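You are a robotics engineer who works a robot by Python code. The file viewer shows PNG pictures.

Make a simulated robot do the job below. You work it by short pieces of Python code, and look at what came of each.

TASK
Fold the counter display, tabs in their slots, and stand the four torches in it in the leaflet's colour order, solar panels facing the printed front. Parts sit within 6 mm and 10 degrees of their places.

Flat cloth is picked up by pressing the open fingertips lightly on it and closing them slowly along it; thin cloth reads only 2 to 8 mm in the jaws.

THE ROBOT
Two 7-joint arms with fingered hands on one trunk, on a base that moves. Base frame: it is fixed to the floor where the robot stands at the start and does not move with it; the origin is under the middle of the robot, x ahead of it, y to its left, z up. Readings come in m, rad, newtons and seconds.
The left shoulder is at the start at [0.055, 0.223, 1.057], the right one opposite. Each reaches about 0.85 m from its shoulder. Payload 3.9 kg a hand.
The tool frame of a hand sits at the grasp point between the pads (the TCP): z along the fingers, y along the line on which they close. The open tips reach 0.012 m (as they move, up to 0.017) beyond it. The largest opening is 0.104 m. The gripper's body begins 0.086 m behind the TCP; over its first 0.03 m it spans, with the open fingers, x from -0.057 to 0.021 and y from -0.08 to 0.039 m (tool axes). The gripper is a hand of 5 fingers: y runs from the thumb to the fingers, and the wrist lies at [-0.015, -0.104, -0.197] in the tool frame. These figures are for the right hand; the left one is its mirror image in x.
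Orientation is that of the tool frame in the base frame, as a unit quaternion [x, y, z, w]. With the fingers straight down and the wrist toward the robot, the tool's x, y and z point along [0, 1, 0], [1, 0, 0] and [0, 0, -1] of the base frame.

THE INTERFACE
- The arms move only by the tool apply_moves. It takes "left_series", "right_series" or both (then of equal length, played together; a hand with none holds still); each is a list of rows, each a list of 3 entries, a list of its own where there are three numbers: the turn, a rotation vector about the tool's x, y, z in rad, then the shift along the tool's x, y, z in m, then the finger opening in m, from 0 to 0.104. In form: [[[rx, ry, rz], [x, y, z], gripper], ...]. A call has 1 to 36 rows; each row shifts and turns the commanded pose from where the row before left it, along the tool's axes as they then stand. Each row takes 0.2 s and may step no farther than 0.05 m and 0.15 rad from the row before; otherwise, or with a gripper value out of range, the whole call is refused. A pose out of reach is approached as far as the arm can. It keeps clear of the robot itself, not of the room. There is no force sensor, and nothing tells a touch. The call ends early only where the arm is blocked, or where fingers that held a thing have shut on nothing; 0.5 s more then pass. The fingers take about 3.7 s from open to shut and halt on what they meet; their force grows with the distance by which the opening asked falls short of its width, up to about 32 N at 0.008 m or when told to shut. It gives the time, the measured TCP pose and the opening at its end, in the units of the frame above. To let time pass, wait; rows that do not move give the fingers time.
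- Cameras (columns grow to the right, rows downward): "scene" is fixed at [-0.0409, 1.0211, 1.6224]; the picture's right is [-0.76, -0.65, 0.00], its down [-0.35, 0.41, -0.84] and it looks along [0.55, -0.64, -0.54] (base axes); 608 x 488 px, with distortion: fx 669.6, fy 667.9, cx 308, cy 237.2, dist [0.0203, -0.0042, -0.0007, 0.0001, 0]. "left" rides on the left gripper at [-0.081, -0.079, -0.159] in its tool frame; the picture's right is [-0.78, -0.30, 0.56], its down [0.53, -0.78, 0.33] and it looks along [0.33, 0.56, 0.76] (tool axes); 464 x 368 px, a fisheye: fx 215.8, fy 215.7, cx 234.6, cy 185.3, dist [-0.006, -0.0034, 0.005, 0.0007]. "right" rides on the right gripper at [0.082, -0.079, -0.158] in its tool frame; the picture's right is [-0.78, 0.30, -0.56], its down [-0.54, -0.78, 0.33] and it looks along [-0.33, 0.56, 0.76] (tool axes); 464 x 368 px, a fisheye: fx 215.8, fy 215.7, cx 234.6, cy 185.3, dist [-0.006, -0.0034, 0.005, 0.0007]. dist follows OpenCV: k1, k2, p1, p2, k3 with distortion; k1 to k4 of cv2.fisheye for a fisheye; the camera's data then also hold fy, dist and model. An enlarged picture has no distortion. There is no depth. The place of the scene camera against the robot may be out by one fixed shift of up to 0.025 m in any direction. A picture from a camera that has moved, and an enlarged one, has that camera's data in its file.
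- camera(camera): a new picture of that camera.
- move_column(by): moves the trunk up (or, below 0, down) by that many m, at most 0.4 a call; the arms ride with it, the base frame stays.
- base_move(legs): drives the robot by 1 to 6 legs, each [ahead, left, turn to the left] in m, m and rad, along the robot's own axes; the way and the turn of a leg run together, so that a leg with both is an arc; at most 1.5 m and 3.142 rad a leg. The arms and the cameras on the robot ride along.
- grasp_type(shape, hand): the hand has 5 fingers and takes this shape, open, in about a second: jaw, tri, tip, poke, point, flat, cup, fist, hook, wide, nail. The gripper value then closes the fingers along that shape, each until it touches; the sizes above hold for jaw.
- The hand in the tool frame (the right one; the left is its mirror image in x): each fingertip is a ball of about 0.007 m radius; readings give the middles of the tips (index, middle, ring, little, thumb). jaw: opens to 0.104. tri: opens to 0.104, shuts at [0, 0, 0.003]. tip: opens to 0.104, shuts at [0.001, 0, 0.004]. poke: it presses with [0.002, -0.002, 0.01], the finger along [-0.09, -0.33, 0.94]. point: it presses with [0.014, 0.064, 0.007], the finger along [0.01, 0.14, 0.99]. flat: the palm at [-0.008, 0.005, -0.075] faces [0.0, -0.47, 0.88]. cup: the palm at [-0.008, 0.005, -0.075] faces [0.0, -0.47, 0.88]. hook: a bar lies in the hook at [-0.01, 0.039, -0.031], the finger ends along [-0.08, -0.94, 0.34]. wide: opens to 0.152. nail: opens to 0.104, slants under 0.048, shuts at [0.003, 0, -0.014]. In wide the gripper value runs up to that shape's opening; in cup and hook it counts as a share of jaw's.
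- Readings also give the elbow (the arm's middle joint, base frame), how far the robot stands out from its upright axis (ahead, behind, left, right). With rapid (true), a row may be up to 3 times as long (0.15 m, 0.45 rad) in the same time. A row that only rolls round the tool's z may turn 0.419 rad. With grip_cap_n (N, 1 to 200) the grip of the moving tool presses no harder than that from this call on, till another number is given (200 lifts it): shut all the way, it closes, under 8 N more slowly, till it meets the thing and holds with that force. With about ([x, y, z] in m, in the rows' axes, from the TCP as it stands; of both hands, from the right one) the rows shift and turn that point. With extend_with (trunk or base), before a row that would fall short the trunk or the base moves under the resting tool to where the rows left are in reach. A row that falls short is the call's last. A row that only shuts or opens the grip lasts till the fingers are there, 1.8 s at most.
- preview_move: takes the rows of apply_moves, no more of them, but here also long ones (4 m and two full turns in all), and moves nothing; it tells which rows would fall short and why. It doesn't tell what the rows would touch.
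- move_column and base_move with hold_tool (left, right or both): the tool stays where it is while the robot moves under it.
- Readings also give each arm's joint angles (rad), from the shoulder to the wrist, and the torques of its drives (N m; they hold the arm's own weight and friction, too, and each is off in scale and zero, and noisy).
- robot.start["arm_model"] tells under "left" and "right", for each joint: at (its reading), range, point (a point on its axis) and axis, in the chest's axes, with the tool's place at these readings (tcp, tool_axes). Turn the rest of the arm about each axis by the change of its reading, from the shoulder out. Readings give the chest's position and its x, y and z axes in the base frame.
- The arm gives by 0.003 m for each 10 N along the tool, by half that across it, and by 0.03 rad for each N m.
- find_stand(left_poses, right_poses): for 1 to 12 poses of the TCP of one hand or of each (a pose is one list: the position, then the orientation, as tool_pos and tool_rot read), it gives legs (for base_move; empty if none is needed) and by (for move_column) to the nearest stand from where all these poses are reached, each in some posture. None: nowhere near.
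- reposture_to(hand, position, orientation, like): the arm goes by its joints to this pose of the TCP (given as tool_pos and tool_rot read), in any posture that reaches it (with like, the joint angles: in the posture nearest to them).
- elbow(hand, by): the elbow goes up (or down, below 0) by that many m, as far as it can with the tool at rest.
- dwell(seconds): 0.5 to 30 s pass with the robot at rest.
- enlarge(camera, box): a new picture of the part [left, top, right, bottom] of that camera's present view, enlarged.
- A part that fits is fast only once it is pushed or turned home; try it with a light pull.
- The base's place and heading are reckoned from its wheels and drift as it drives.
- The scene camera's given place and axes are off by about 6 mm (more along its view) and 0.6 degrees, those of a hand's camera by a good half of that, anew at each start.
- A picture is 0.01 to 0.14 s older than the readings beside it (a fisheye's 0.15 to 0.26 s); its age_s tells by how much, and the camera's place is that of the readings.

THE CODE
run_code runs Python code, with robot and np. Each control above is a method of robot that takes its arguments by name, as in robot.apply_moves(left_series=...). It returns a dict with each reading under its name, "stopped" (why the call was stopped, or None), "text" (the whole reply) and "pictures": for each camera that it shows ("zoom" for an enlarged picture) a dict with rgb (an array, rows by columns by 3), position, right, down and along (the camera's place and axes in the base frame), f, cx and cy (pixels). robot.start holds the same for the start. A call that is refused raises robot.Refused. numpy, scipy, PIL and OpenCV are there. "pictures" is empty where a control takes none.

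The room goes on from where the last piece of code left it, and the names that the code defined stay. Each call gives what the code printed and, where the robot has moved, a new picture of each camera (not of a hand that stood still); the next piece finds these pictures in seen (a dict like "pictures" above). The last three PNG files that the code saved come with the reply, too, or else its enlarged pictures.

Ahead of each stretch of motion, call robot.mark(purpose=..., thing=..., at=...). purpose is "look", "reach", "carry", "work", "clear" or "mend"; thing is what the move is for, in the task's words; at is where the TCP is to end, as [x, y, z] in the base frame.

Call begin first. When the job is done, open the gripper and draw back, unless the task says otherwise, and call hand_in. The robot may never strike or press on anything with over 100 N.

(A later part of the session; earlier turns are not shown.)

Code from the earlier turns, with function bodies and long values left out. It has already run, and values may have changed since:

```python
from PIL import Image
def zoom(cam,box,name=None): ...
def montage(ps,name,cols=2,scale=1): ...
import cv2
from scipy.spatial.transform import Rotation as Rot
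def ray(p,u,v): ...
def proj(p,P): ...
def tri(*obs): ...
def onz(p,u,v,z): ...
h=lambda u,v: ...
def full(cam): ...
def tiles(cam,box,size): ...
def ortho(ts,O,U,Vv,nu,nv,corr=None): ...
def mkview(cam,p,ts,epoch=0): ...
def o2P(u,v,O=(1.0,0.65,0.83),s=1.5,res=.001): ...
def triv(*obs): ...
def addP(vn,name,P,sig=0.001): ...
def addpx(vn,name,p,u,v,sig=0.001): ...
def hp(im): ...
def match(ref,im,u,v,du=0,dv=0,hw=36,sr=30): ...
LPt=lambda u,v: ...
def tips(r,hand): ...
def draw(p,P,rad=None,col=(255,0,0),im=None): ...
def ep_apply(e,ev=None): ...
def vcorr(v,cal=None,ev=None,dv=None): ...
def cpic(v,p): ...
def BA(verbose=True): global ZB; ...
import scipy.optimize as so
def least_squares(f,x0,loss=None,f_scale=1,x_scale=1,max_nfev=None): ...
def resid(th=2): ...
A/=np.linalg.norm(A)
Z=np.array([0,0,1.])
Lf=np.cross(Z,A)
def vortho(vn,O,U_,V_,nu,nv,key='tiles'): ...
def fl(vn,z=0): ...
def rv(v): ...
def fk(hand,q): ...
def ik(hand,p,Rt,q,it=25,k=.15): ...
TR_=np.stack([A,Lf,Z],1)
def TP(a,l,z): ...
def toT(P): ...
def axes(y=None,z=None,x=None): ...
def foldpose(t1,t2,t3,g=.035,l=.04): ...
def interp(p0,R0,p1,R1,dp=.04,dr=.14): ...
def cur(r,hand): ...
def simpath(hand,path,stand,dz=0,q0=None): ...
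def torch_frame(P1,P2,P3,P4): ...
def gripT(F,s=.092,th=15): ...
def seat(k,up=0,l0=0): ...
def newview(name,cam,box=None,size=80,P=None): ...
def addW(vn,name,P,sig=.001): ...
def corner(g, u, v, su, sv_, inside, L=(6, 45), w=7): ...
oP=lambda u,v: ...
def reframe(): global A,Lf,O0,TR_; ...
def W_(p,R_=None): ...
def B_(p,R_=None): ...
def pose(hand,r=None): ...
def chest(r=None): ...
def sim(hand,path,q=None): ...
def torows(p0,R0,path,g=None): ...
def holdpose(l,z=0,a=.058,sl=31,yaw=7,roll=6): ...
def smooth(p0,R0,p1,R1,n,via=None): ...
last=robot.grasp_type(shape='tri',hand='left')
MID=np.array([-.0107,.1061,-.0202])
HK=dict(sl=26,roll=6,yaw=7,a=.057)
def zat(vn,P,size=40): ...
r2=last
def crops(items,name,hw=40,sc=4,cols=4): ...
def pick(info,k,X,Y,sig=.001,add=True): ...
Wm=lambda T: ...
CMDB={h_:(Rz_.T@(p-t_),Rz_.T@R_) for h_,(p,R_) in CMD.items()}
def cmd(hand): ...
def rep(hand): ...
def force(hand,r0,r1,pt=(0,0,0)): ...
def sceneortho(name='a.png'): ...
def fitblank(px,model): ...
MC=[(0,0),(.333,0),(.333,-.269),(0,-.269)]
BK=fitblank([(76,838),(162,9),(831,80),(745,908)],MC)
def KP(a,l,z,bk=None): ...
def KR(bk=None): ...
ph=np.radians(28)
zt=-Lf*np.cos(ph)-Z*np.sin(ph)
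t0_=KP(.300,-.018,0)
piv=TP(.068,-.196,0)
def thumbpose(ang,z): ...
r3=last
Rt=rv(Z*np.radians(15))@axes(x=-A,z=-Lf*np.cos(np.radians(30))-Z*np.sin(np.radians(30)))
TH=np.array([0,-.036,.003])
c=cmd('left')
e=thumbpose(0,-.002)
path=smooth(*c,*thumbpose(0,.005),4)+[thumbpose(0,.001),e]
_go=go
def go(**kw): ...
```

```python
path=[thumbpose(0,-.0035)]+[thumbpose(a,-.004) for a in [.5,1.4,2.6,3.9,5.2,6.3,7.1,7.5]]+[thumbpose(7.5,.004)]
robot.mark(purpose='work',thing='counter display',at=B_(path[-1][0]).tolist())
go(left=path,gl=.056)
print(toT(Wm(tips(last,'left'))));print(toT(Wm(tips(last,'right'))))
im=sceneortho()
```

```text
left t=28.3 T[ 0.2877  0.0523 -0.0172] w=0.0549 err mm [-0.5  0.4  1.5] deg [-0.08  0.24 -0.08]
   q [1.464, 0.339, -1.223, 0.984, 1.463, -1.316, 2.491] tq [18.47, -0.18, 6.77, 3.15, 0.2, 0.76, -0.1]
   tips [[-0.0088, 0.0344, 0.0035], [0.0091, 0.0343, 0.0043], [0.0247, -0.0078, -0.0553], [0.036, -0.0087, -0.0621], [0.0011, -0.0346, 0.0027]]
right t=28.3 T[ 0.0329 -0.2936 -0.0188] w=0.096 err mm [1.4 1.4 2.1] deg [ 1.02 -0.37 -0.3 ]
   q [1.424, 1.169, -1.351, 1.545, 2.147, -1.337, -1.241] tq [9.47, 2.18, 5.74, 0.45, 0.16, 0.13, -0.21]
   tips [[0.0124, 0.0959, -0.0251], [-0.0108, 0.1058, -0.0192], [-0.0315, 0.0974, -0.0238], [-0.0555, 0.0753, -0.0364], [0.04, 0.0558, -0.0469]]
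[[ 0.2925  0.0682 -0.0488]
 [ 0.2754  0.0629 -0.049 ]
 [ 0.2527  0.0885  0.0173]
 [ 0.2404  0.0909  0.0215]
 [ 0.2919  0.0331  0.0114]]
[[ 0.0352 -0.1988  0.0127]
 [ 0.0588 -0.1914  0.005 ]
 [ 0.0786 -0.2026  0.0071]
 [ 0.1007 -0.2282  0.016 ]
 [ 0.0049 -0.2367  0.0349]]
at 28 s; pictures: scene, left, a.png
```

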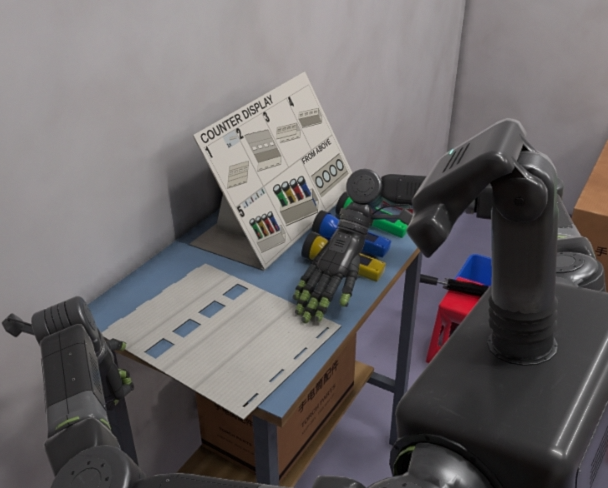

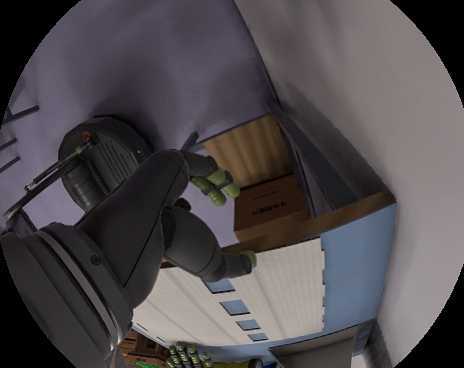

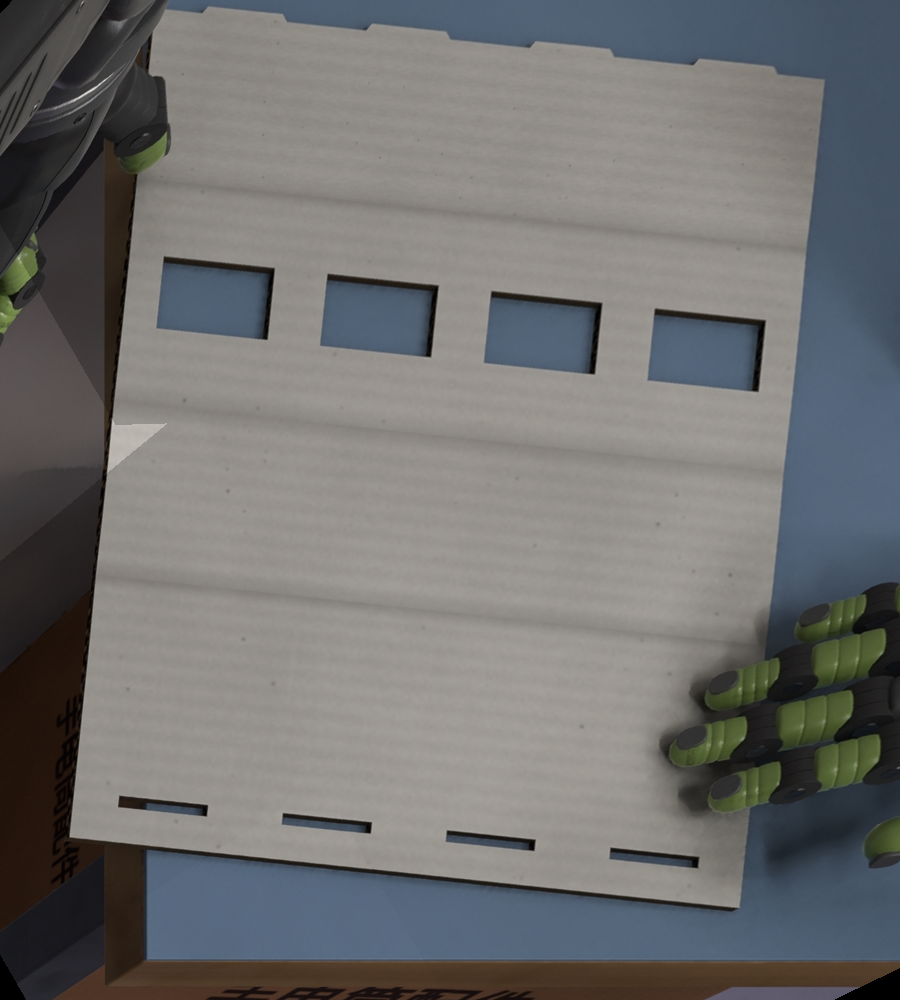

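```python
BK=fitblank([(70,838),(824,79),(739,908)],[MC[0],MC[2],MC[3]])
t0_=KP(.2115,-.0192,0);tin=KP(.217,-.026,0)
c=cmd('left');e=(tin+Z*.013-Rt@TH,Rt)
path=smooth(*c,*e,5,via=(c[0]+e[0])/2+Z*.012)+[(tin+Z*.007-Rt@TH,Rt),(tin+Z*.0032-Rt@TH,Rt)]
path+=[thumbpose(a,-.004) for a in [0,.5,1.4,2.6,3.9,5.2,6.3,7.1,7.5]]
robot.mark(purpose='mend',thing='counter display',at=B_(path[-1][0]).tolist())
go(left=path,gl=.056)
print(toT(Wm(tips(last,'left'))));print(toT(Wm(tips(last,'right'))))
im=sceneortho()
```

```text
blank [0.0247 0.052 ] -5.890188614558661 res 0.0002509110056441548
left t=32.1 T[ 0.1997  0.0501 -0.0246] w=0.0589 err mm [ 0.4 -0.8  2.1] deg [-0.13  0.15  0.25]
   q [1.395, 0.543, -1.281, 1.489, 1.408, -1.274, 2.805] tq [14.39, 0.03, 7.0, 3.36, 0.28, 0.05, -0.23]
   tips [[-0.0088, 0.0344, 0.0035], [0.0091, 0.0343, 0.0043], [0.0247, -0.0078, -0.0553], [0.036, -0.0087, -0.0621], [0.0003, -0.0377, 0.0037]]
right t=32.1 T[ 0.0326 -0.2931 -0.019 ] w=0.096 err mm [1.1 1.8 1.9] deg [ 0.81 -0.22 -0.29]
   q [1.422, 1.168, -1.351, 1.543, 2.147, -1.339, -1.243] tq [10.61, 1.79, 5.82, 0.29, 0.01, 0.19, -0.19]
   tips [[0.0124, 0.0959, -0.0251], [-0.0108, 0.1058, -0.0192], [-0.0315, 0.0974, -0.0238], [-0.0555, 0.0753, -0.0364], [0.04, 0.0558, -0.0469]]
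[[ 0.2044  0.066  -0.0562]
 [ 0.1873  0.0606 -0.0564]
 [ 0.1644  0.0861  0.0098]
 [ 0.1521  0.0884  0.014 ]
 [ 0.2053  0.0288  0.0062]]
[[ 0.0349 -0.1982  0.0121]
 [ 0.0585 -0.1909  0.0044]
 [ 0.0783 -0.202   0.0064]
 [ 0.1004 -0.2276  0.0153]
 [ 0.0047 -0.236   0.0345]]
at 32 s; pictures: scene, left, a.png
```

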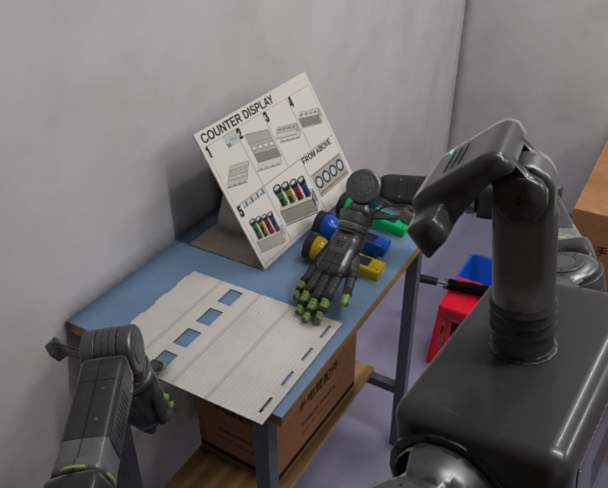

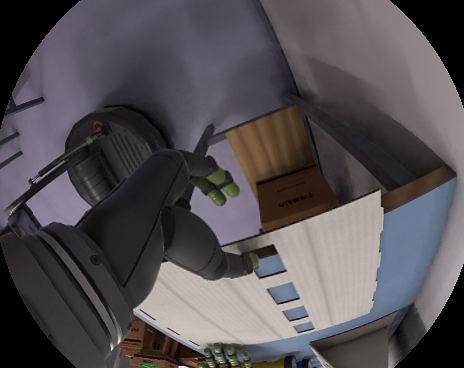

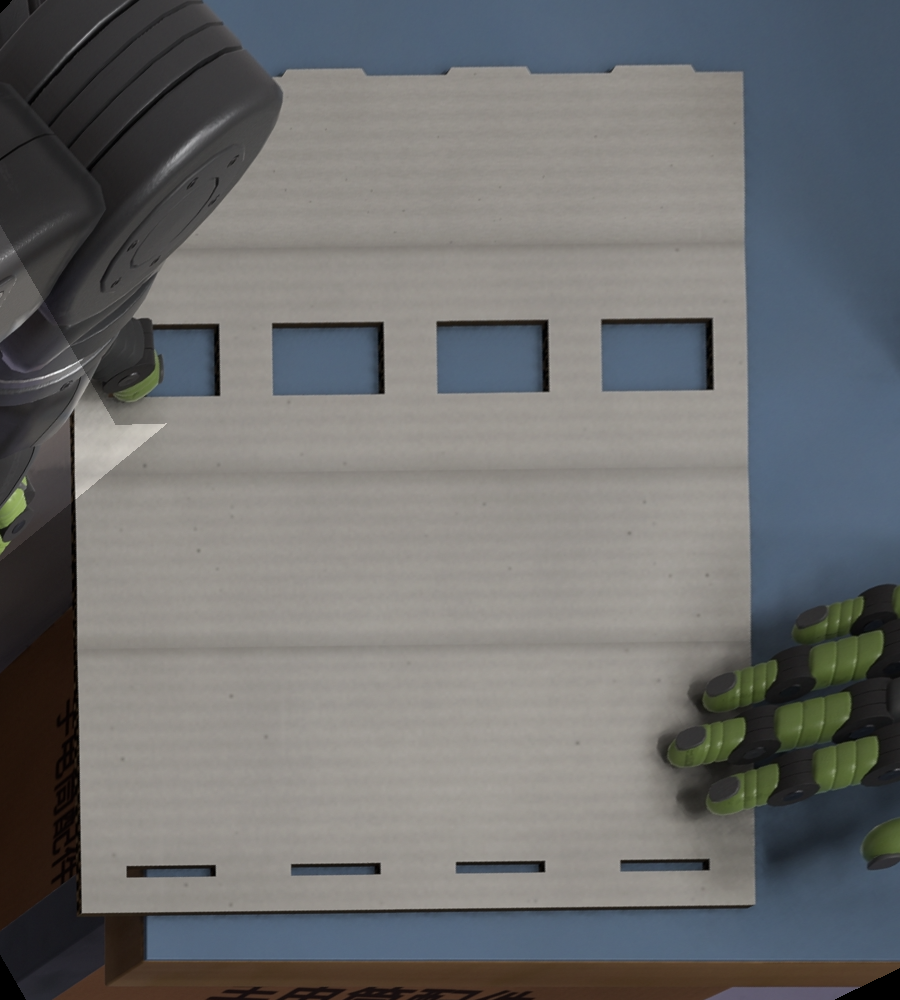

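```python
BK=fitblank([(81,912),(743,71),(755,905)],[MC[0],MC[2],MC[3]])
H1,L1,L2,L3=.1057,.0697,.0897,.0679
def foldpose(t1,t2,t3,g=.036,l=-.0155,bk=None,over=0,da=0,dz=0):
    t=np.radians(np.cumsum([t1,t2,t3]));Ls=[L1,L2,g];th=t[2]+np.radians(over)
    a=H1+np.dot(Ls,np.cos(t));z=-.0015+np.dot(Ls,np.sin(t))
    return KP(a+da,l,z+dz,bk),KR(bk)@axes(y=np.array([np.sin(th),0,-np.cos(th)]),z=np.array([0,-1.,0]))
c=cmd('left');c1=(c[0]+Z*.010,c[1]);e=foldpose(0,0,0)
path=[(*c1,.056)]+[(*x,w) for x,w in zip(smooth(*c1,*e,8,via=(c1[0]+e[0])/2+Lf*.008+Z*.002),[.056,.056,.056,.05,.044,.038,.032,.028])]
for p,R_,w in path: print(toT(p+R_@[0,-w/2-.007,.003]),toT(p+R_@[.009,w/2+.007,.0045]))
print(sim('left',[e]))
robot.mark(purpose='reach',thing='counter display',at=B_(e[0]).tolist())
go(left=path,show='left');r4=last
print(toT(Wm(tips(last,'left'))))
newview('r','right')
montage([zat('scene0',e[0],110),zoom('left',[180,170,300,290]),zat('r',e[0],60)],'a.png',cols=3)
```

```text
blank [-0.005   0.0474] 0.7284967748259393 res 0.00041568994690110517
[0.2045 0.0315 0.0121] [ 0.1871  0.0617 -0.0492]
[0.2121 0.0326 0.0146] [ 0.1956  0.0605 -0.0482]
[0.2229 0.0339 0.0178] [ 0.2077  0.0583 -0.0467]
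[0.2358 0.035  0.0214] [ 0.2221  0.055  -0.0449]
[0.2498 0.0363 0.022 ] [ 0.2378  0.0499 -0.04  ]
[0.264  0.0365 0.0221] [ 0.2533  0.0444 -0.035 ]
[0.2772 0.0357 0.0216] [ 0.2674  0.0391 -0.0302]
[0.2884 0.0342 0.0204] [ 0.2791  0.0344 -0.0256]
[0.2963 0.0327 0.0195] [ 0.2873  0.0311 -0.0225]
[(array([ 1.3338,  0.2316, -0.8636,  0.5729,  1.7706, -1.3077,  1.7411]), 0.0, 0.54, array([-0.0143,  0.307 ,  0.1238]))]
left t=34.4 T[0.2964 0.0369 0.    ] w=0.0267 err mm [0.2 1.2 1.5] deg [ 0.24 -0.02  0.27]
   q [1.342, 0.271, -0.951, 0.637, 1.845, -1.271, 1.775] tq [17.81, 0.38, 4.58, 6.5, 0.69, 0.59, 0.02]
   tips [[-0.0091, 0.0178, 0.0031], [0.009, 0.0178, 0.003], [0.0247, -0.0067, -0.0575], [0.0363, -0.0082, -0.0628], [0.0001, -0.0147, 0.0014]]
[[ 0.3056  0.0341 -0.0178]
 [ 0.2875  0.0339 -0.0178]
 [ 0.2707  0.094   0.0069]
 [ 0.2591  0.0991  0.0085]
 [ 0.2964  0.0355  0.0147]]
at 34 s; pictures: scene, left, a.png
```

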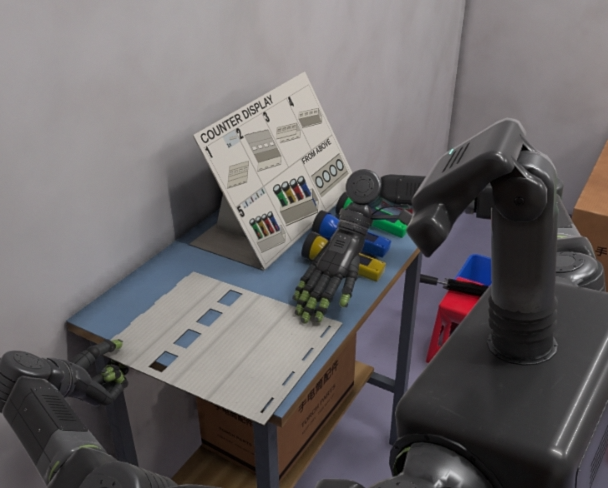

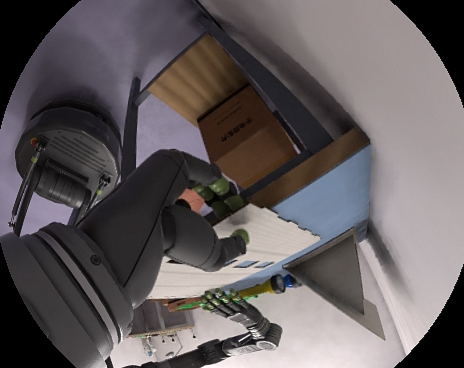

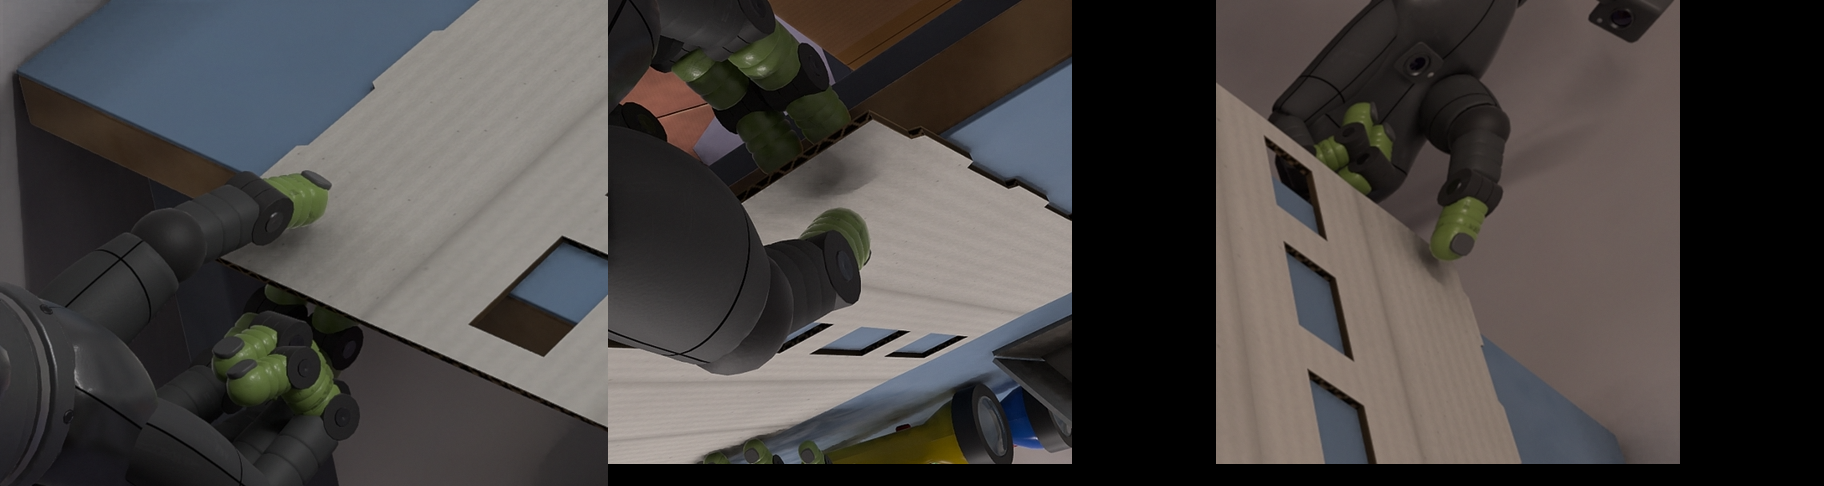

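```python
GL=-.018
e=foldpose(0,0,0,l=GL,dz=-.0005)
HOLD=holdpose(-.241+.049,z=-.007,**HK)
robot.mark(purpose='reach',thing='counter display',at=B_(e[0]).tolist())
go(left=[(*e,.02),(*e,0)],right=[HOLD],gr=.104)
print(toT(Wm(tips(last,'left'))));print(force('right',r2,last,MID))
newview('r','right')
montage([zat('scene0',e[0],110),zoom('left',[180,170,300,290]),zat('r',e[0],60)],'a.png',cols=3)
```

```text
left t=36.2 T[ 0.2974  0.0325 -0.0011] w=0.0 err mm [ 1.1 -0.7  0.9] deg [ 0.4  -0.04  0.27]
   q [1.344, 0.262, -0.953, 0.628, 1.841, -1.267, 1.775] tq [18.27, 0.6, 5.18, 5.39, 0.72, 0.31, -0.11]
   tips [[-0.0076, 0.0048, 0.0036], [0.0077, 0.0049, 0.0038], [0.0249, -0.007, -0.0581], [0.0357, -0.0073, -0.0643], [0.0004, -0.0071, 0.0017]]
right t=36.2 T[ 0.0325 -0.2927 -0.0201] w=0.096 err mm [1.  2.3 2.8] deg [ 0.99 -0.48 -0.42]
   q [1.417, 1.166, -1.351, 1.541, 2.149, -1.333, -1.246] tq [11.06, 1.77, 5.49, 0.53, -0.2, -0.06, -0.14]
   tips [[0.0124, 0.0959, -0.0251], [-0.0095, 0.1069, -0.0205], [-0.0331, 0.0975, -0.0251], [-0.0555, 0.0753, -0.0364], [0.04, 0.0558, -0.0469]]
[[ 0.3051  0.029  -0.0059]
 [ 0.2898  0.0286 -0.006 ]
 [ 0.2715  0.0901  0.0063]
 [ 0.2606  0.0961  0.0066]
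 [ 0.2971  0.0307  0.006 ]]
[-0.2776  0.1068  5.1217]
at 36 s; pictures: scene, left, a.png
```

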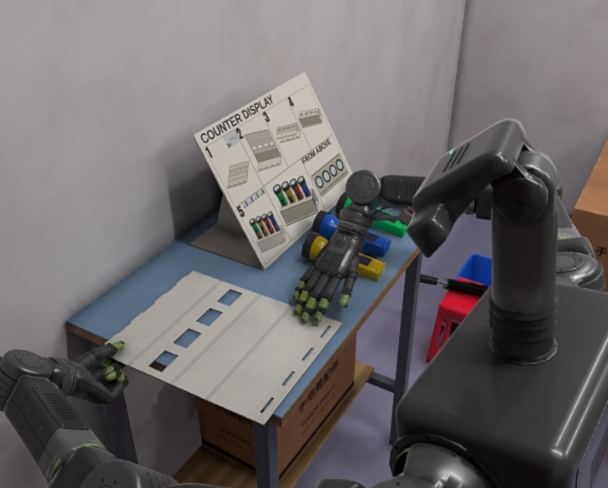

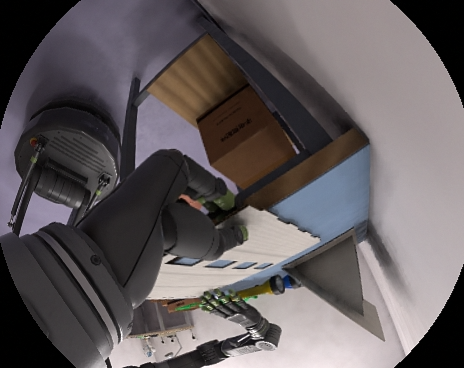

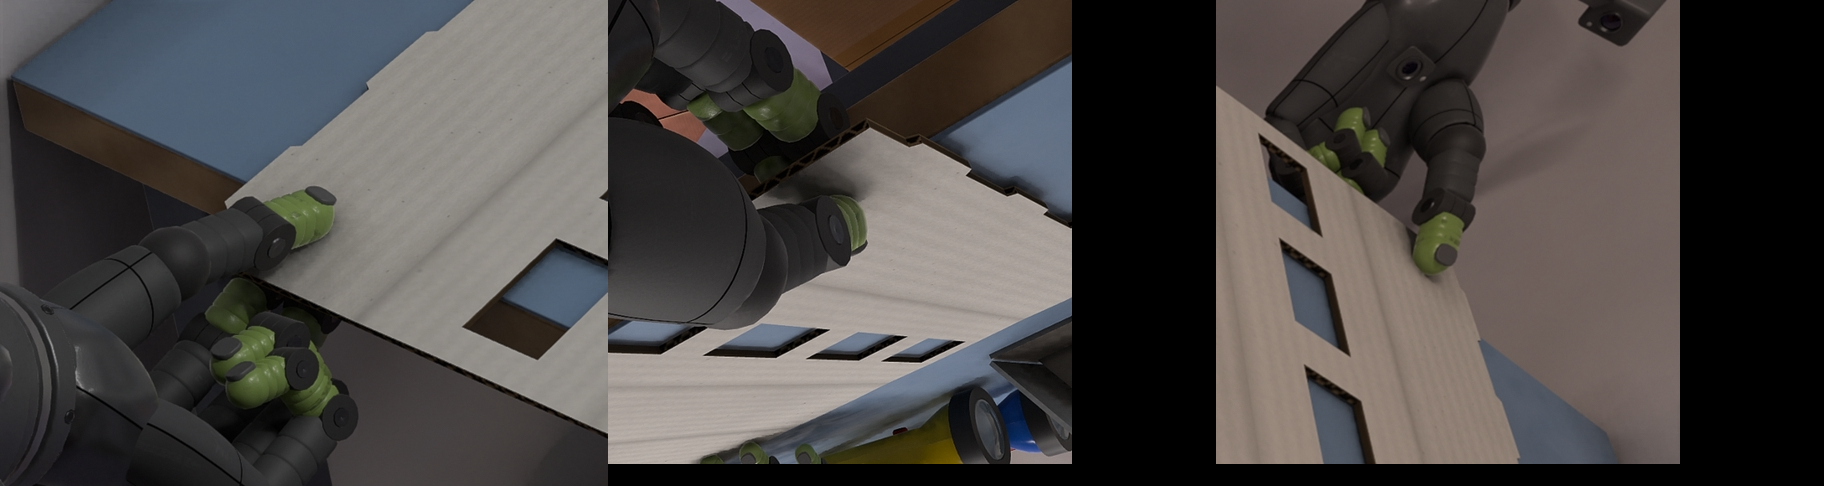

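```python
WD=.2692
def frames(s):
    # s: a,l,yaw,z,pitch,roll,t1,t2,t3 (rad) -> origin and axes of each panel (x along, y left, z inner normal; mid-plane)
    R_=TR_@rv([0,0,s[2]])@rv([0,-s[4],0])@rv([s[5],0,0]);o=TP(s[0],s[1],s[3]-.0015);F=[(o,R_)]
    for Lk,t in zip([H1,L1,L2],s[6:9]):
        o=o+R_[:,0]*Lk;R_=R_@rv([0,-t,0]);F.append((o,R_))
    return F
def mp(s,k,x,y,z): o,R_=frames(s)[k];return o+R_@np.array([x,y,z])
HC=[-(.0358+.0658*k) for k in range(4)]
def rect(x0,x1,y0,y1): return [(x0,y0),(x1,y0),(x1,y1),(x0,y1),(x0,y0)]
POLY=[(0,rect(0,H1,0,-WD)),(1,rect(0,L1,0,-WD)),(2,rect(0,L2,0,-WD))]
e_=[(0,0),(L3,0)]
for c_ in HC:
    POLY+=[(0,rect(.0140,.0185,c_+.0178,c_-.0178)),(2,rect(L2/2-.0145,L2/2+.0145,c_+.0224,c_-.0224))]
    e_+=[(L3,c_+.017),(L3+.003,c_+.015),(L3+.003,c_-.015),(L3,c_-.017)]
POLY.append((3,e_+[(L3,-WD),(0,-WD)]))
def overlay(p,s,zs=(.0015,),im=None,sc=1):
    im=cv2.resize(p['rgb'],None,fx=sc,fy=sc,interpolation=cv2.INTER_CUBIC) if im is None else im;F=frames(s)
    for k,pl_ in POLY:
        for z in zs:
            Q=np.array([F[k][0]+F[k][1]@np.array([x,y,z]) for x,y in pl_]);Q=np.concatenate([np.linspace(a,b,6) for a,b in zip(Q[:-1],Q[1:])])
            if ((Q-p['position'])@p['along']).min()<.01 and 'model' not in p: continue
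            cv2.polylines(im,[(((proj(p,Q)+.5)*sc-.5)*16).astype(np.int32)],False,[(255,0,0),(0,255,0),(0,200,255),(255,255,0)][k],1,cv2.LINE_AA,4)
    return im
def state(t1,t2,t3): return np.array([*BK,0,0,0,*np.radians([t1,t2,t3])])
def shots(s,ov=True):
    global SH
    SH={};P=np.array([mp(s,k,x,y,0) for k,Lk in enumerate([H1,L1,L2,L3]) for x in (0,Lk) for y in (0,-WD)])
    for cam,n in zip(['scene','left','right'],'abc'):
        v=newview('n'+cam,cam);uv=proj(cpic(v,v['pic']),P);H,Wd=v['pic']['rgb'].shape[:2]
        b=[int(max(0,uv[:,0].min()-12)),int(max(0,uv[:,1].min()-12)),int(min(Wd,uv[:,0].max()+12)),int(min(H,uv[:,1].max()+12))]
        SH[cam]=cpic(v,zoom(cam,b))
        Image.fromarray(overlay(SH[cam],s,zs=(.0015,) if ov else (),sc=2)).save(n+'.png')
from scipy.interpolate import PchipInterpolator
def fpath(keys,n,**kw):
    K=np.array(keys,float);d=np.concatenate([[0],np.cumsum(np.abs(np.diff(K[:,:3],axis=0)).sum(1)+1e-3)]);f=PchipInterpolator(d/d[-1],K)
    out=[]
    for k in range(1,n+1):
        u=k/n;t=f(.5*u+.5*(3*u*u-2*u**3));out.append(foldpose(*t[:3],over=t[3] if len(t)>3 else 0,**{'l':GL,'g':.0368,**kw}))
    return out
path=fpath([(0,0,0),(8,9,3),(28,18,5)],12)
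robot.mark(purpose='work',thing='counter display',at=B_(path[-1][0]).tolist())
go(left=path,gl=0)
shots(state(28,18,5))
```

```text
left t=39.1 T[0.246  0.033  0.1256] w=0.0 err mm [-1.9  0.4  1.3] deg [0.13 0.23 0.23]
   q [1.225, 0.642, -0.974, 1.562, 1.442, -0.67, 1.847] tq [15.37, 0.25, 8.38, 6.07, 0.48, 1.46, -0.22]
   tips [[-0.0084, 0.0053, 0.0036], [0.0091, 0.0042, 0.0041], [0.0244, -0.0051, -0.0658], [0.0371, -0.0051, -0.0709], [-0.0013, -0.0068, 0.0023]]
right t=39.1 T[ 0.0326 -0.2922 -0.02  ] w=0.096 err mm [1.1 2.8 2.9] deg [ 1.12 -0.51 -0.2 ]
   q [1.417, 1.166, -1.349, 1.539, 2.15, -1.335, -1.251] tq [10.21, 1.86, 5.57, 0.43, -0.12, 0.29, -0.13]
   tips [[0.0124, 0.0959, -0.0251], [-0.01, 0.1059, -0.0192], [-0.0322, 0.0977, -0.0239], [-0.0555, 0.0753, -0.0364], [0.04, 0.0558, -0.0469]]
at 39 s; pictures: scene, left, a.png, b.png, c.png
```

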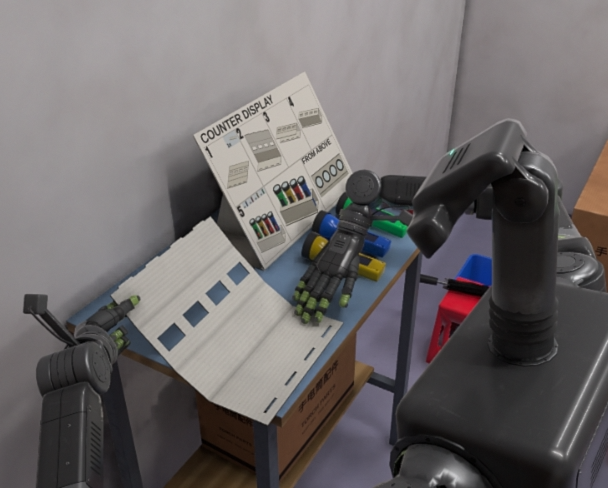

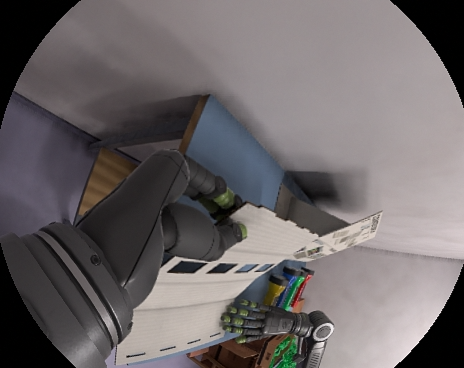

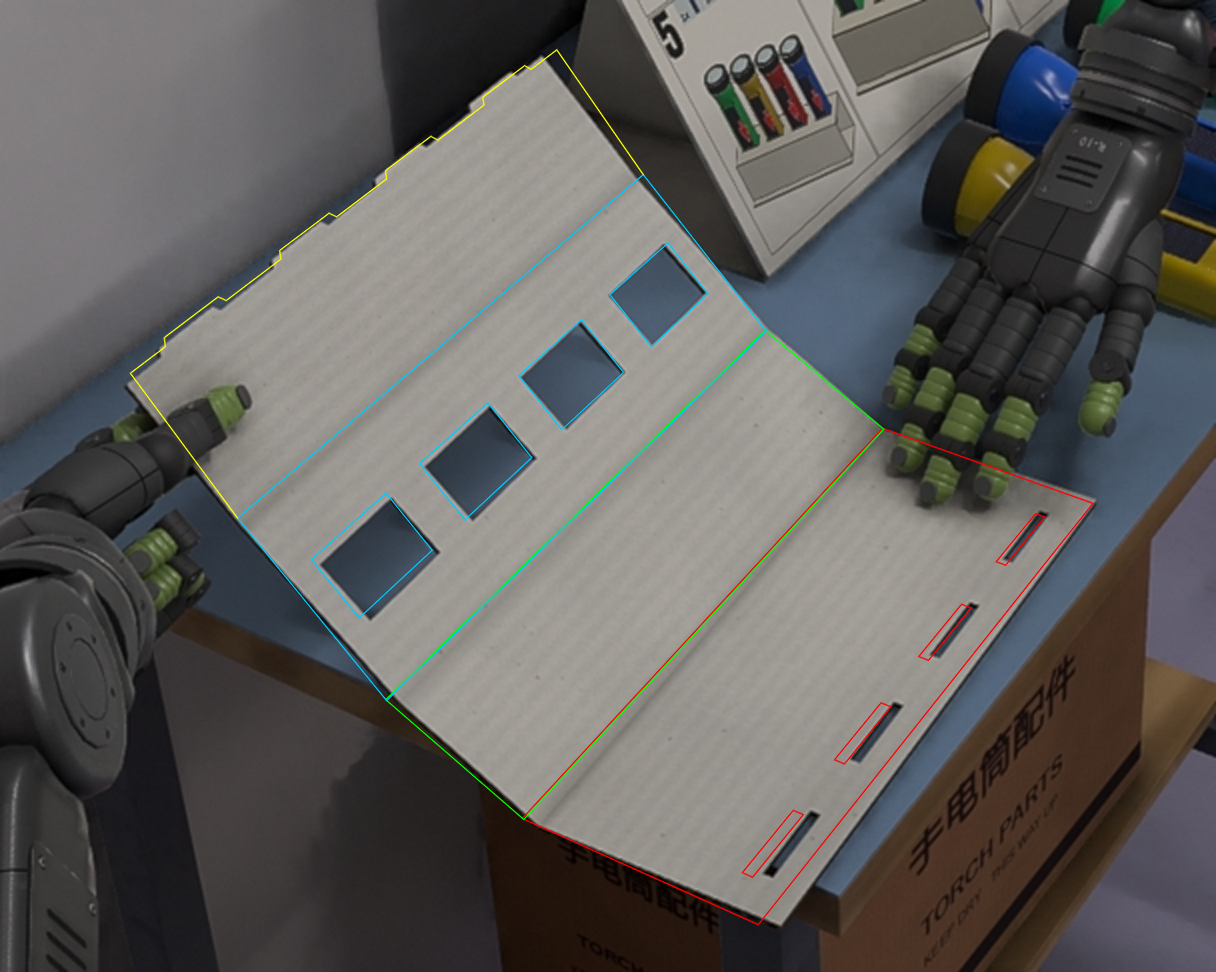

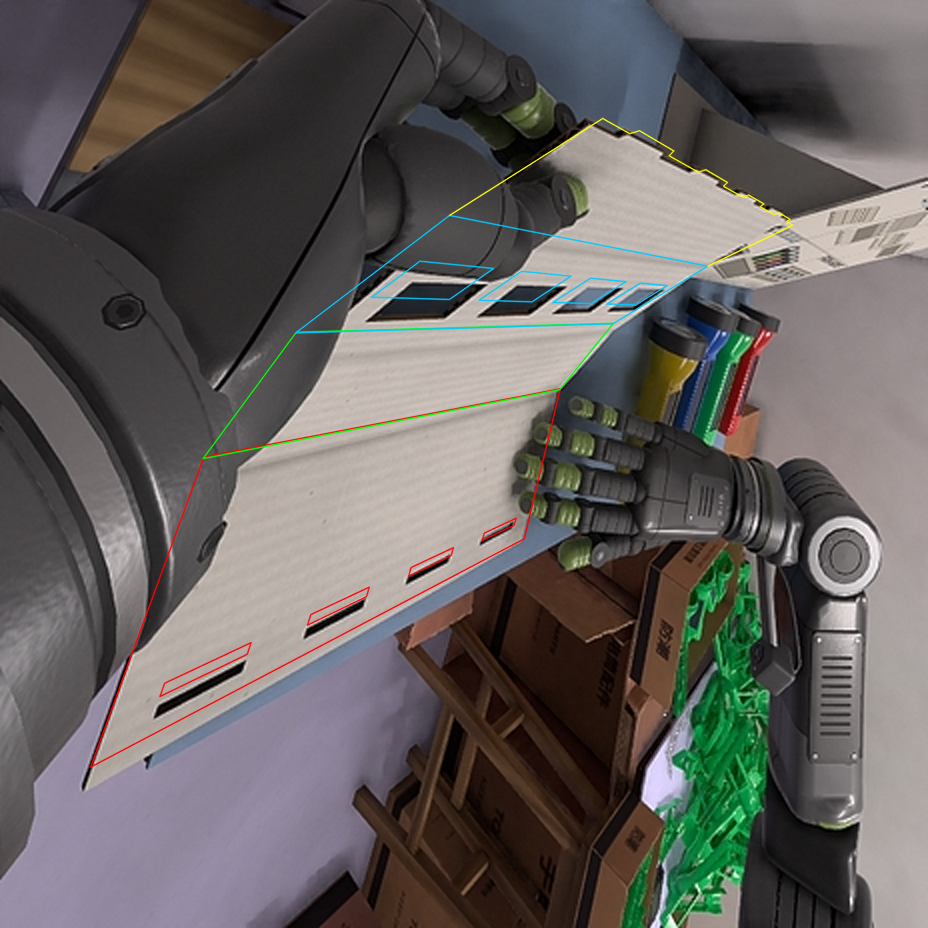

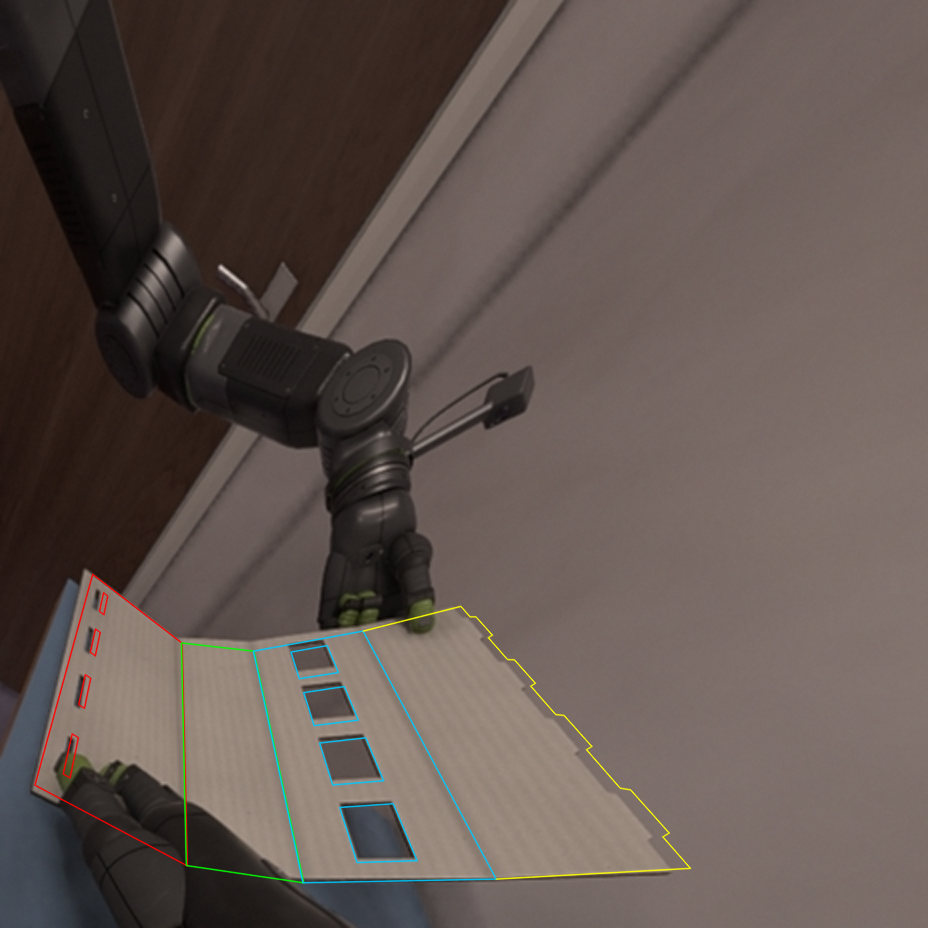

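```python
def fitstate(s0,picks,sc=2,prior=None):
    # picks: (cam, panel, x, y, z, u, v) in the scaled shots
    R_=[(ray(SH[c] if isinstance(c,str) else c,(u+.5)/sc-.5,(v+.5)/sc-.5),k,x,y,z) for c,k,x,y,z,u,v in picks]
    pr=np.array([.02,.02,.1,.003,.1,.05,.5,.5,.5]) if prior is None else np.array(prior)
    def f(s):
        out=[]
        for (o,d),k,x,y,z in R_:
            X=mp(s,k,x,y,z)-o;out.append((X-d*(X@d))/.0007)
        return np.concatenate(out+[(s-s0)/pr])
    r_=so.least_squares(f,s0);s=r_.x
    print('res mm',(np.linalg.norm(r_.fun[:-9].reshape(-1,3),axis=1)*.7).round(1));pstate(s);return s
def pstate(s):
    print('a,l,z mm',(s[[0,1,3]]*1000).round(1),'yaw,pitch,roll',np.degrees(s[[2,4,5]]).round(2),'folds',np.degrees(s[6:]).round(1))
    o,R_=frames(s)[3];p,Rh=pose('left');print(' TCP in front panel',((p-o)@R_*1000).round(1),'hand turn vs panel (x along,y hinge,z normal)',np.degrees(Rot.from_matrix(R_.T@Rh@axes(y=np.array([0,0,-1.]),z=np.array([0,-1.,0])).T).as_rotvec()).round(1))
t=.0015;ha,hb=L2/2-.0145,L2/2+.0145
S1=fitstate(state(28,18,5),[('scene',0,0,0,t,782,923),('scene',0,0,-WD,t,1096,500),('scene',3,L3,0,t,127,383),('scene',3,L3,-WD,t,545,57),('scene',2,ha,HC[0]+.0224,t,369,620),('scene',2,hb,HC[0]-.0224,t,392,497),('scene',2,hb,HC[3]-.0224,t,666,243),('scene',2,ha,HC[3]-.0224,t,707,293),
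('left',0,0,0,t,86,791),('left',3,L3,0,t,597,125),('left',2,ha,HC[0]+.0224,t,366,321),('left',0,.014,HC[0]+.0178,t,153,718),
('right',0,0,0,t,85,569),('right',0,0,-WD,t,31,788),('right',3,L3,-WD,t,669,871),('right',3,L3,0,t,459,605),('right',2,ha,HC[3]+.0224,t,339,802)])
```

```text
res mm [1.5 1.6 0.9 0.4 0.5 0.8 0.6 0.6 1.  1.8 0.8 1.9 0.7 0.4 1.5 2.1 0.3]
a,l,z mm [-12.5  45.    1.2] yaw,pitch,roll [2.13 0.98 0.61] folds [29.  13.4  3.2]
 TCP in front panel [ 38.6 -20.3  -0.2] hand turn vs panel (x along,y hinge,z normal) [-1.2 -4.2 -0.4]
at 39 s; pictures: none, as the robot has not moved
```

```python
GG=.0385;GL=-.0185
path=[]
keys=[(28,18,5,0),(50,33,17,3),(80,55,35,6)]
P0_=fpath(keys,20,g=.0368);P1_=fpath(keys,20,g=GG)
path=[((1-w)*a[0]+w*b[0],b[1]) for a,b,w in zip(P0_,P1_,np.minimum(1,np.arange(1,21)/4))]
robot.mark(purpose='work',thing='counter display',at=B_(path[-1][0]).tolist())
go(left=path,gl=0)
shots(state(80,55,35))
```

```text
left t=43.5 T[0.013  0.0283 0.1385] w=0.0 err mm [ 1.3 -0.8  1.3] deg [-0.07  0.08  0.44]
   q [0.557, 0.642, -0.721, 1.922, -0.023, 0.716, 1.122] tq [9.8, 2.9, 6.37, 7.71, 0.44, 1.35, -0.16]
   tips [[-0.009, 0.0079, 0.0045], [0.0088, 0.0009, 0.0029], [0.0253, -0.0045, -0.0653], [0.0371, -0.0051, -0.0709], [-0.0022, -0.0072, 0.0032]]
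right t=43.5 T[ 0.0329 -0.2918 -0.02  ] w=0.096 err mm [1.4 3.2 2.9] deg [ 1.12 -0.51 -0.2 ]
   q [1.419, 1.161, -1.351, 1.536, 2.149, -1.335, -1.248] tq [9.65, 3.18, 5.27, -0.18, -0.42, 0.02, -0.22]
   tips [[0.0124, 0.0959, -0.0251], [-0.0108, 0.1065, -0.0196], [-0.0331, 0.0984, -0.0239], [-0.0555, 0.0753, -0.0364], [0.04, 0.0558, -0.0469]]
at 44 s; pictures: scene, left, a.png, b.png, c.png
```

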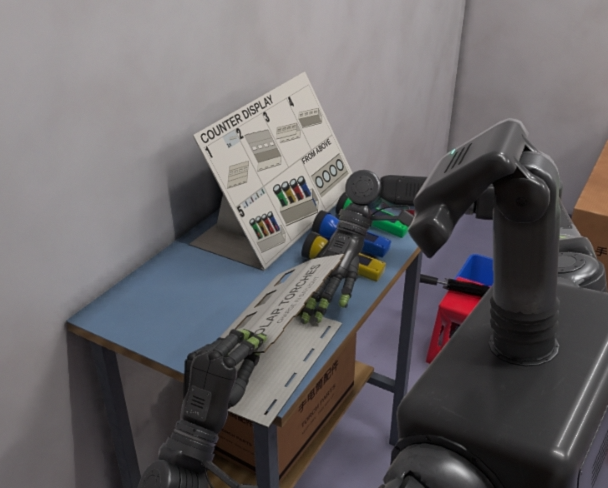

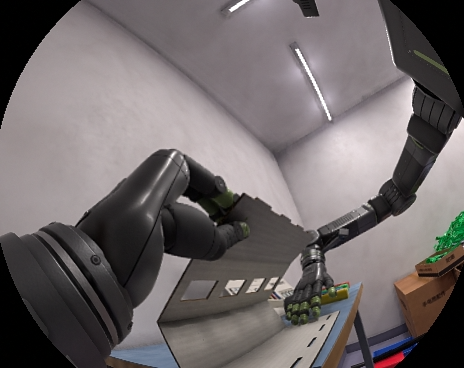

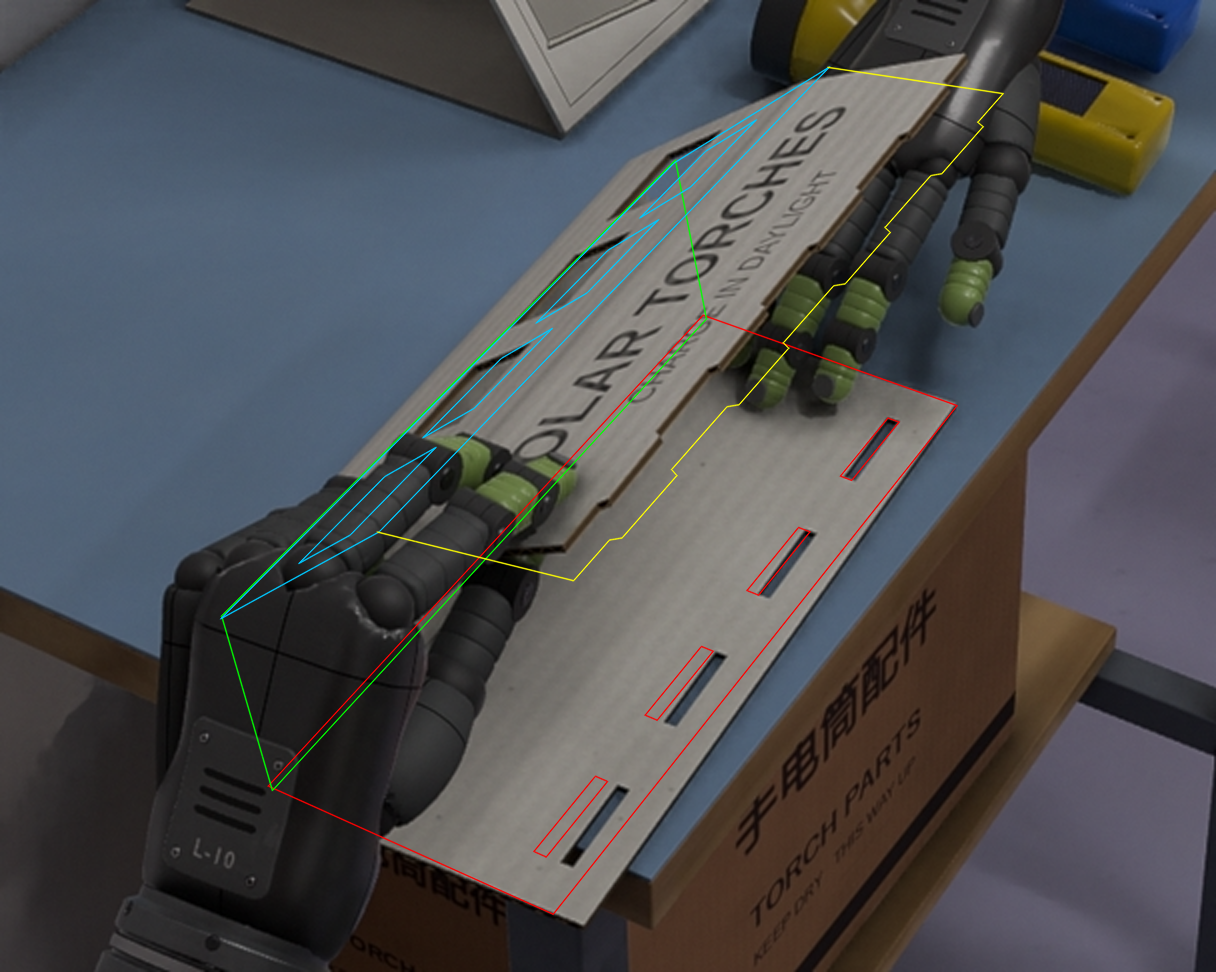

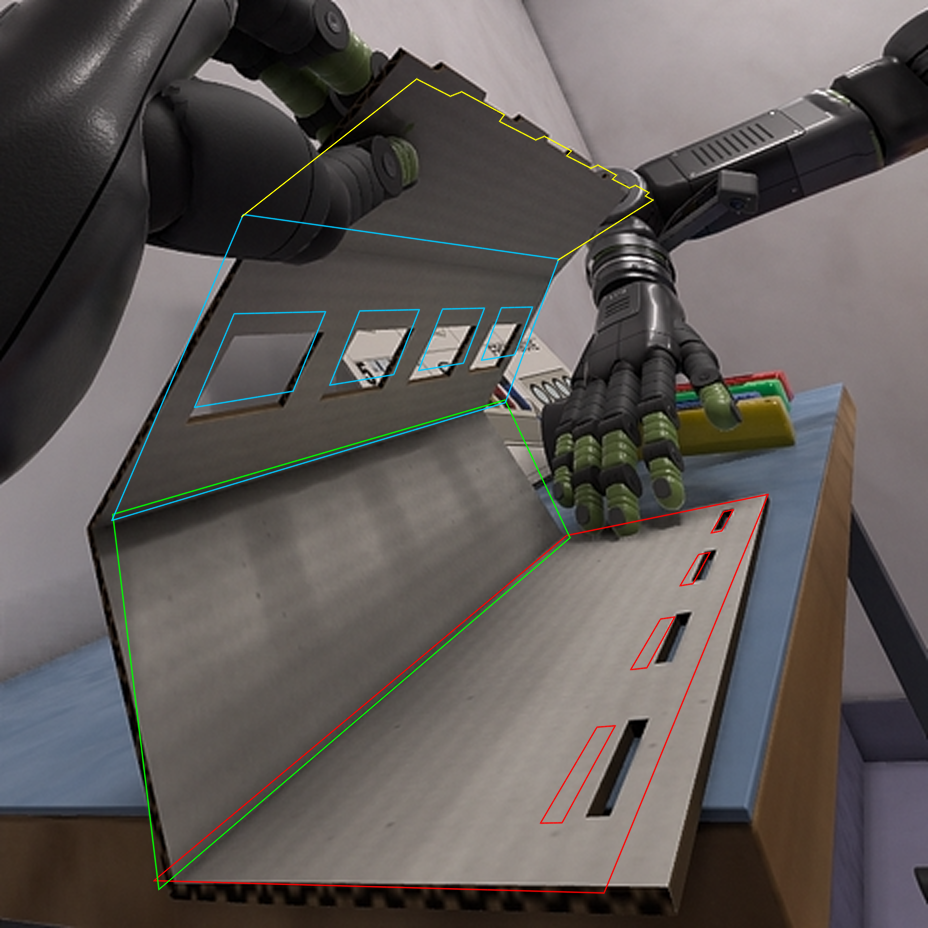

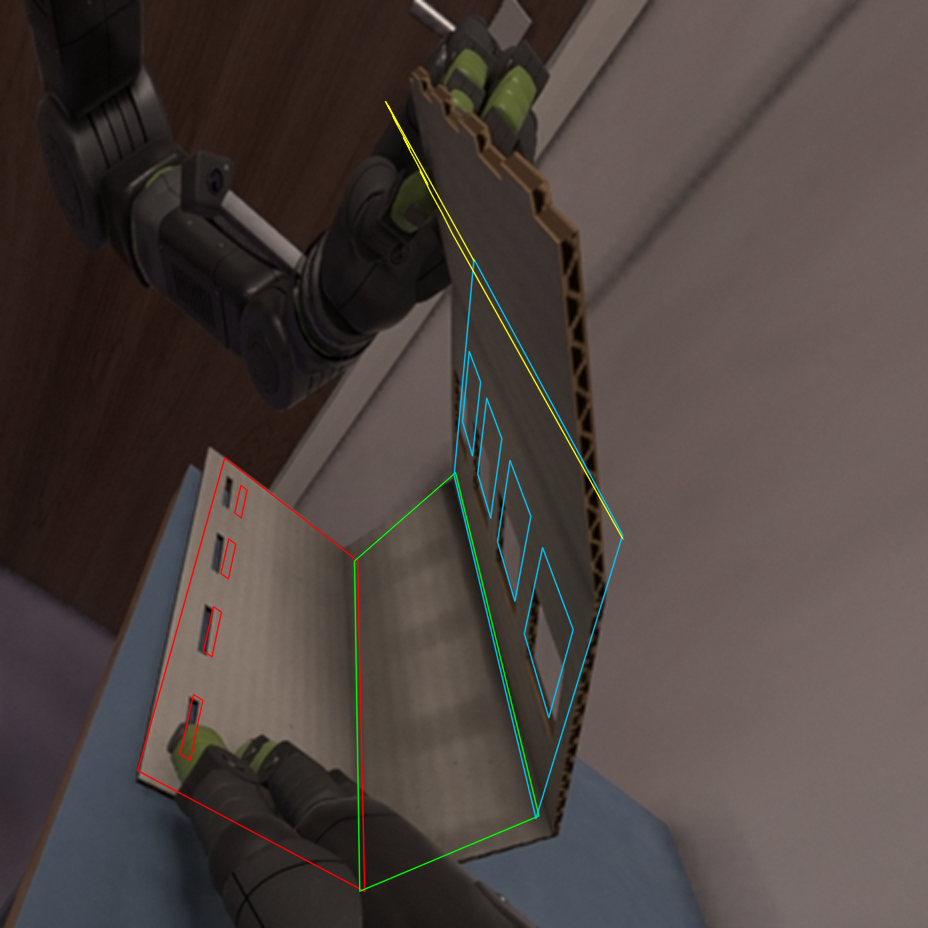

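```python
S2=fitstate(state(80,55,35),[('scene',0,0,0,t,584,923),('scene',0,0,-WD,t,957,404),('scene',3,L3,0,-t,563,545),('scene',3,L3,-WD,-t,961,54),('scene',1,L1,-WD,-t,632,159),
('left',0,0,0,t,669,888),('left',0,0,-WD,t,768,494),('left',3,L3,0,t,408,58),('left',1,L1,0,0,96,530),('left',0,H1,0,t,174,883),('left',1,L1,-WD,t,483,410),
('right',0,0,0,t,209,447),('right',0,0,-WD,t,137,773),('right',3,L3,-WD,t,560,245),('right',3,L3,0,t,409,78),('right',1,L1,-WD,0,555,834)])
```

```text
res mm [0.6 0.4 0.9 1.4 0.7 0.6 0.7 1.3 0.8 0.5 0.7 0.1 0.7 0.9 1.  1.3]
a,l,z mm [-15.7  45.6   0.1] yaw,pitch,roll [3.19 0.63 0.11] folds [68.5 68.4 20.9]
 TCP in front panel [ 38.9 -18.6   1.3] hand turn vs panel (x along,y hinge,z normal) [ -0.3 -17.5   2. ]
at 44 s; pictures: none, as the robot has not moved
```

```python
def blend(path,first,hand='left',m=None):
    c=cmd(hand);dp=c[0]-first[0];dw=Rot.from_matrix(c[1]@first[1].T).as_rotvec();m=m or len(path)
    return [(p+dp*max(0,1-(i+1)/m),rv(dw*max(0,1-(i+1)/m))@R_) for i,(p,R_) in enumerate(path)]
BK=np.array([-.0135,.0457,np.radians(2.7)]);GG=.0388
keys=[(68.5,68.4,21,17.5),(80,73,36,23),(88,78,55,26)]
path=blend(fpath(keys,14,g=GG),foldpose(*keys[0][:3],over=keys[0][3],g=GG,l=GL))
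print(sim('left',path)[-1])
robot.mark(purpose='work',thing='counter display',at=B_(path[-1][0]).tolist())
go(left=path,gl=0)
shots(state(88,78,55))
```

```text
(array([ 0.829 ,  0.694 , -0.9576,  1.7219, -0.408 ,  1.24  ,  0.2865]), 0.0, 0.77, array([-0.131 ,  0.4538,  0.0376]))
left t=47.0 T[-0.0207  0.0253  0.0663] w=0.0 err mm [ 0.1 -1.6  1.9] deg [-0.15 -0.17  0.06]
   q [0.698, 0.595, -0.74, 1.731, -0.576, 1.304, 0.436] tq [10.83, 2.24, 6.63, 7.2, 0.96, -0.29, -0.19]
   tips [[-0.0078, 0.0082, 0.005], [0.0106, -0.0003, 0.0031], [0.0253, -0.0045, -0.0653], [0.0371, -0.0051, -0.0709], [-0.0015, -0.0064, 0.0027]]
right t=47.0 T[ 0.033  -0.2925 -0.02  ] w=0.096 err mm [1.5 2.5 2.9] deg [ 1.24 -0.4  -0.43]
   q [1.417, 1.162, -1.349, 1.534, 2.15, -1.335, -1.25] tq [9.84, 2.17, 5.23, 0.98, -0.19, 0.06, -0.15]
   tips [[0.0124, 0.0959, -0.0251], [-0.0104, 0.1063, -0.0205], [-0.0331, 0.0984, -0.0239], [-0.0555, 0.0753, -0.0364], [0.04, 0.0558, -0.0469]]
at 47 s; pictures: scene, left, a.png, b.png, c.png
```

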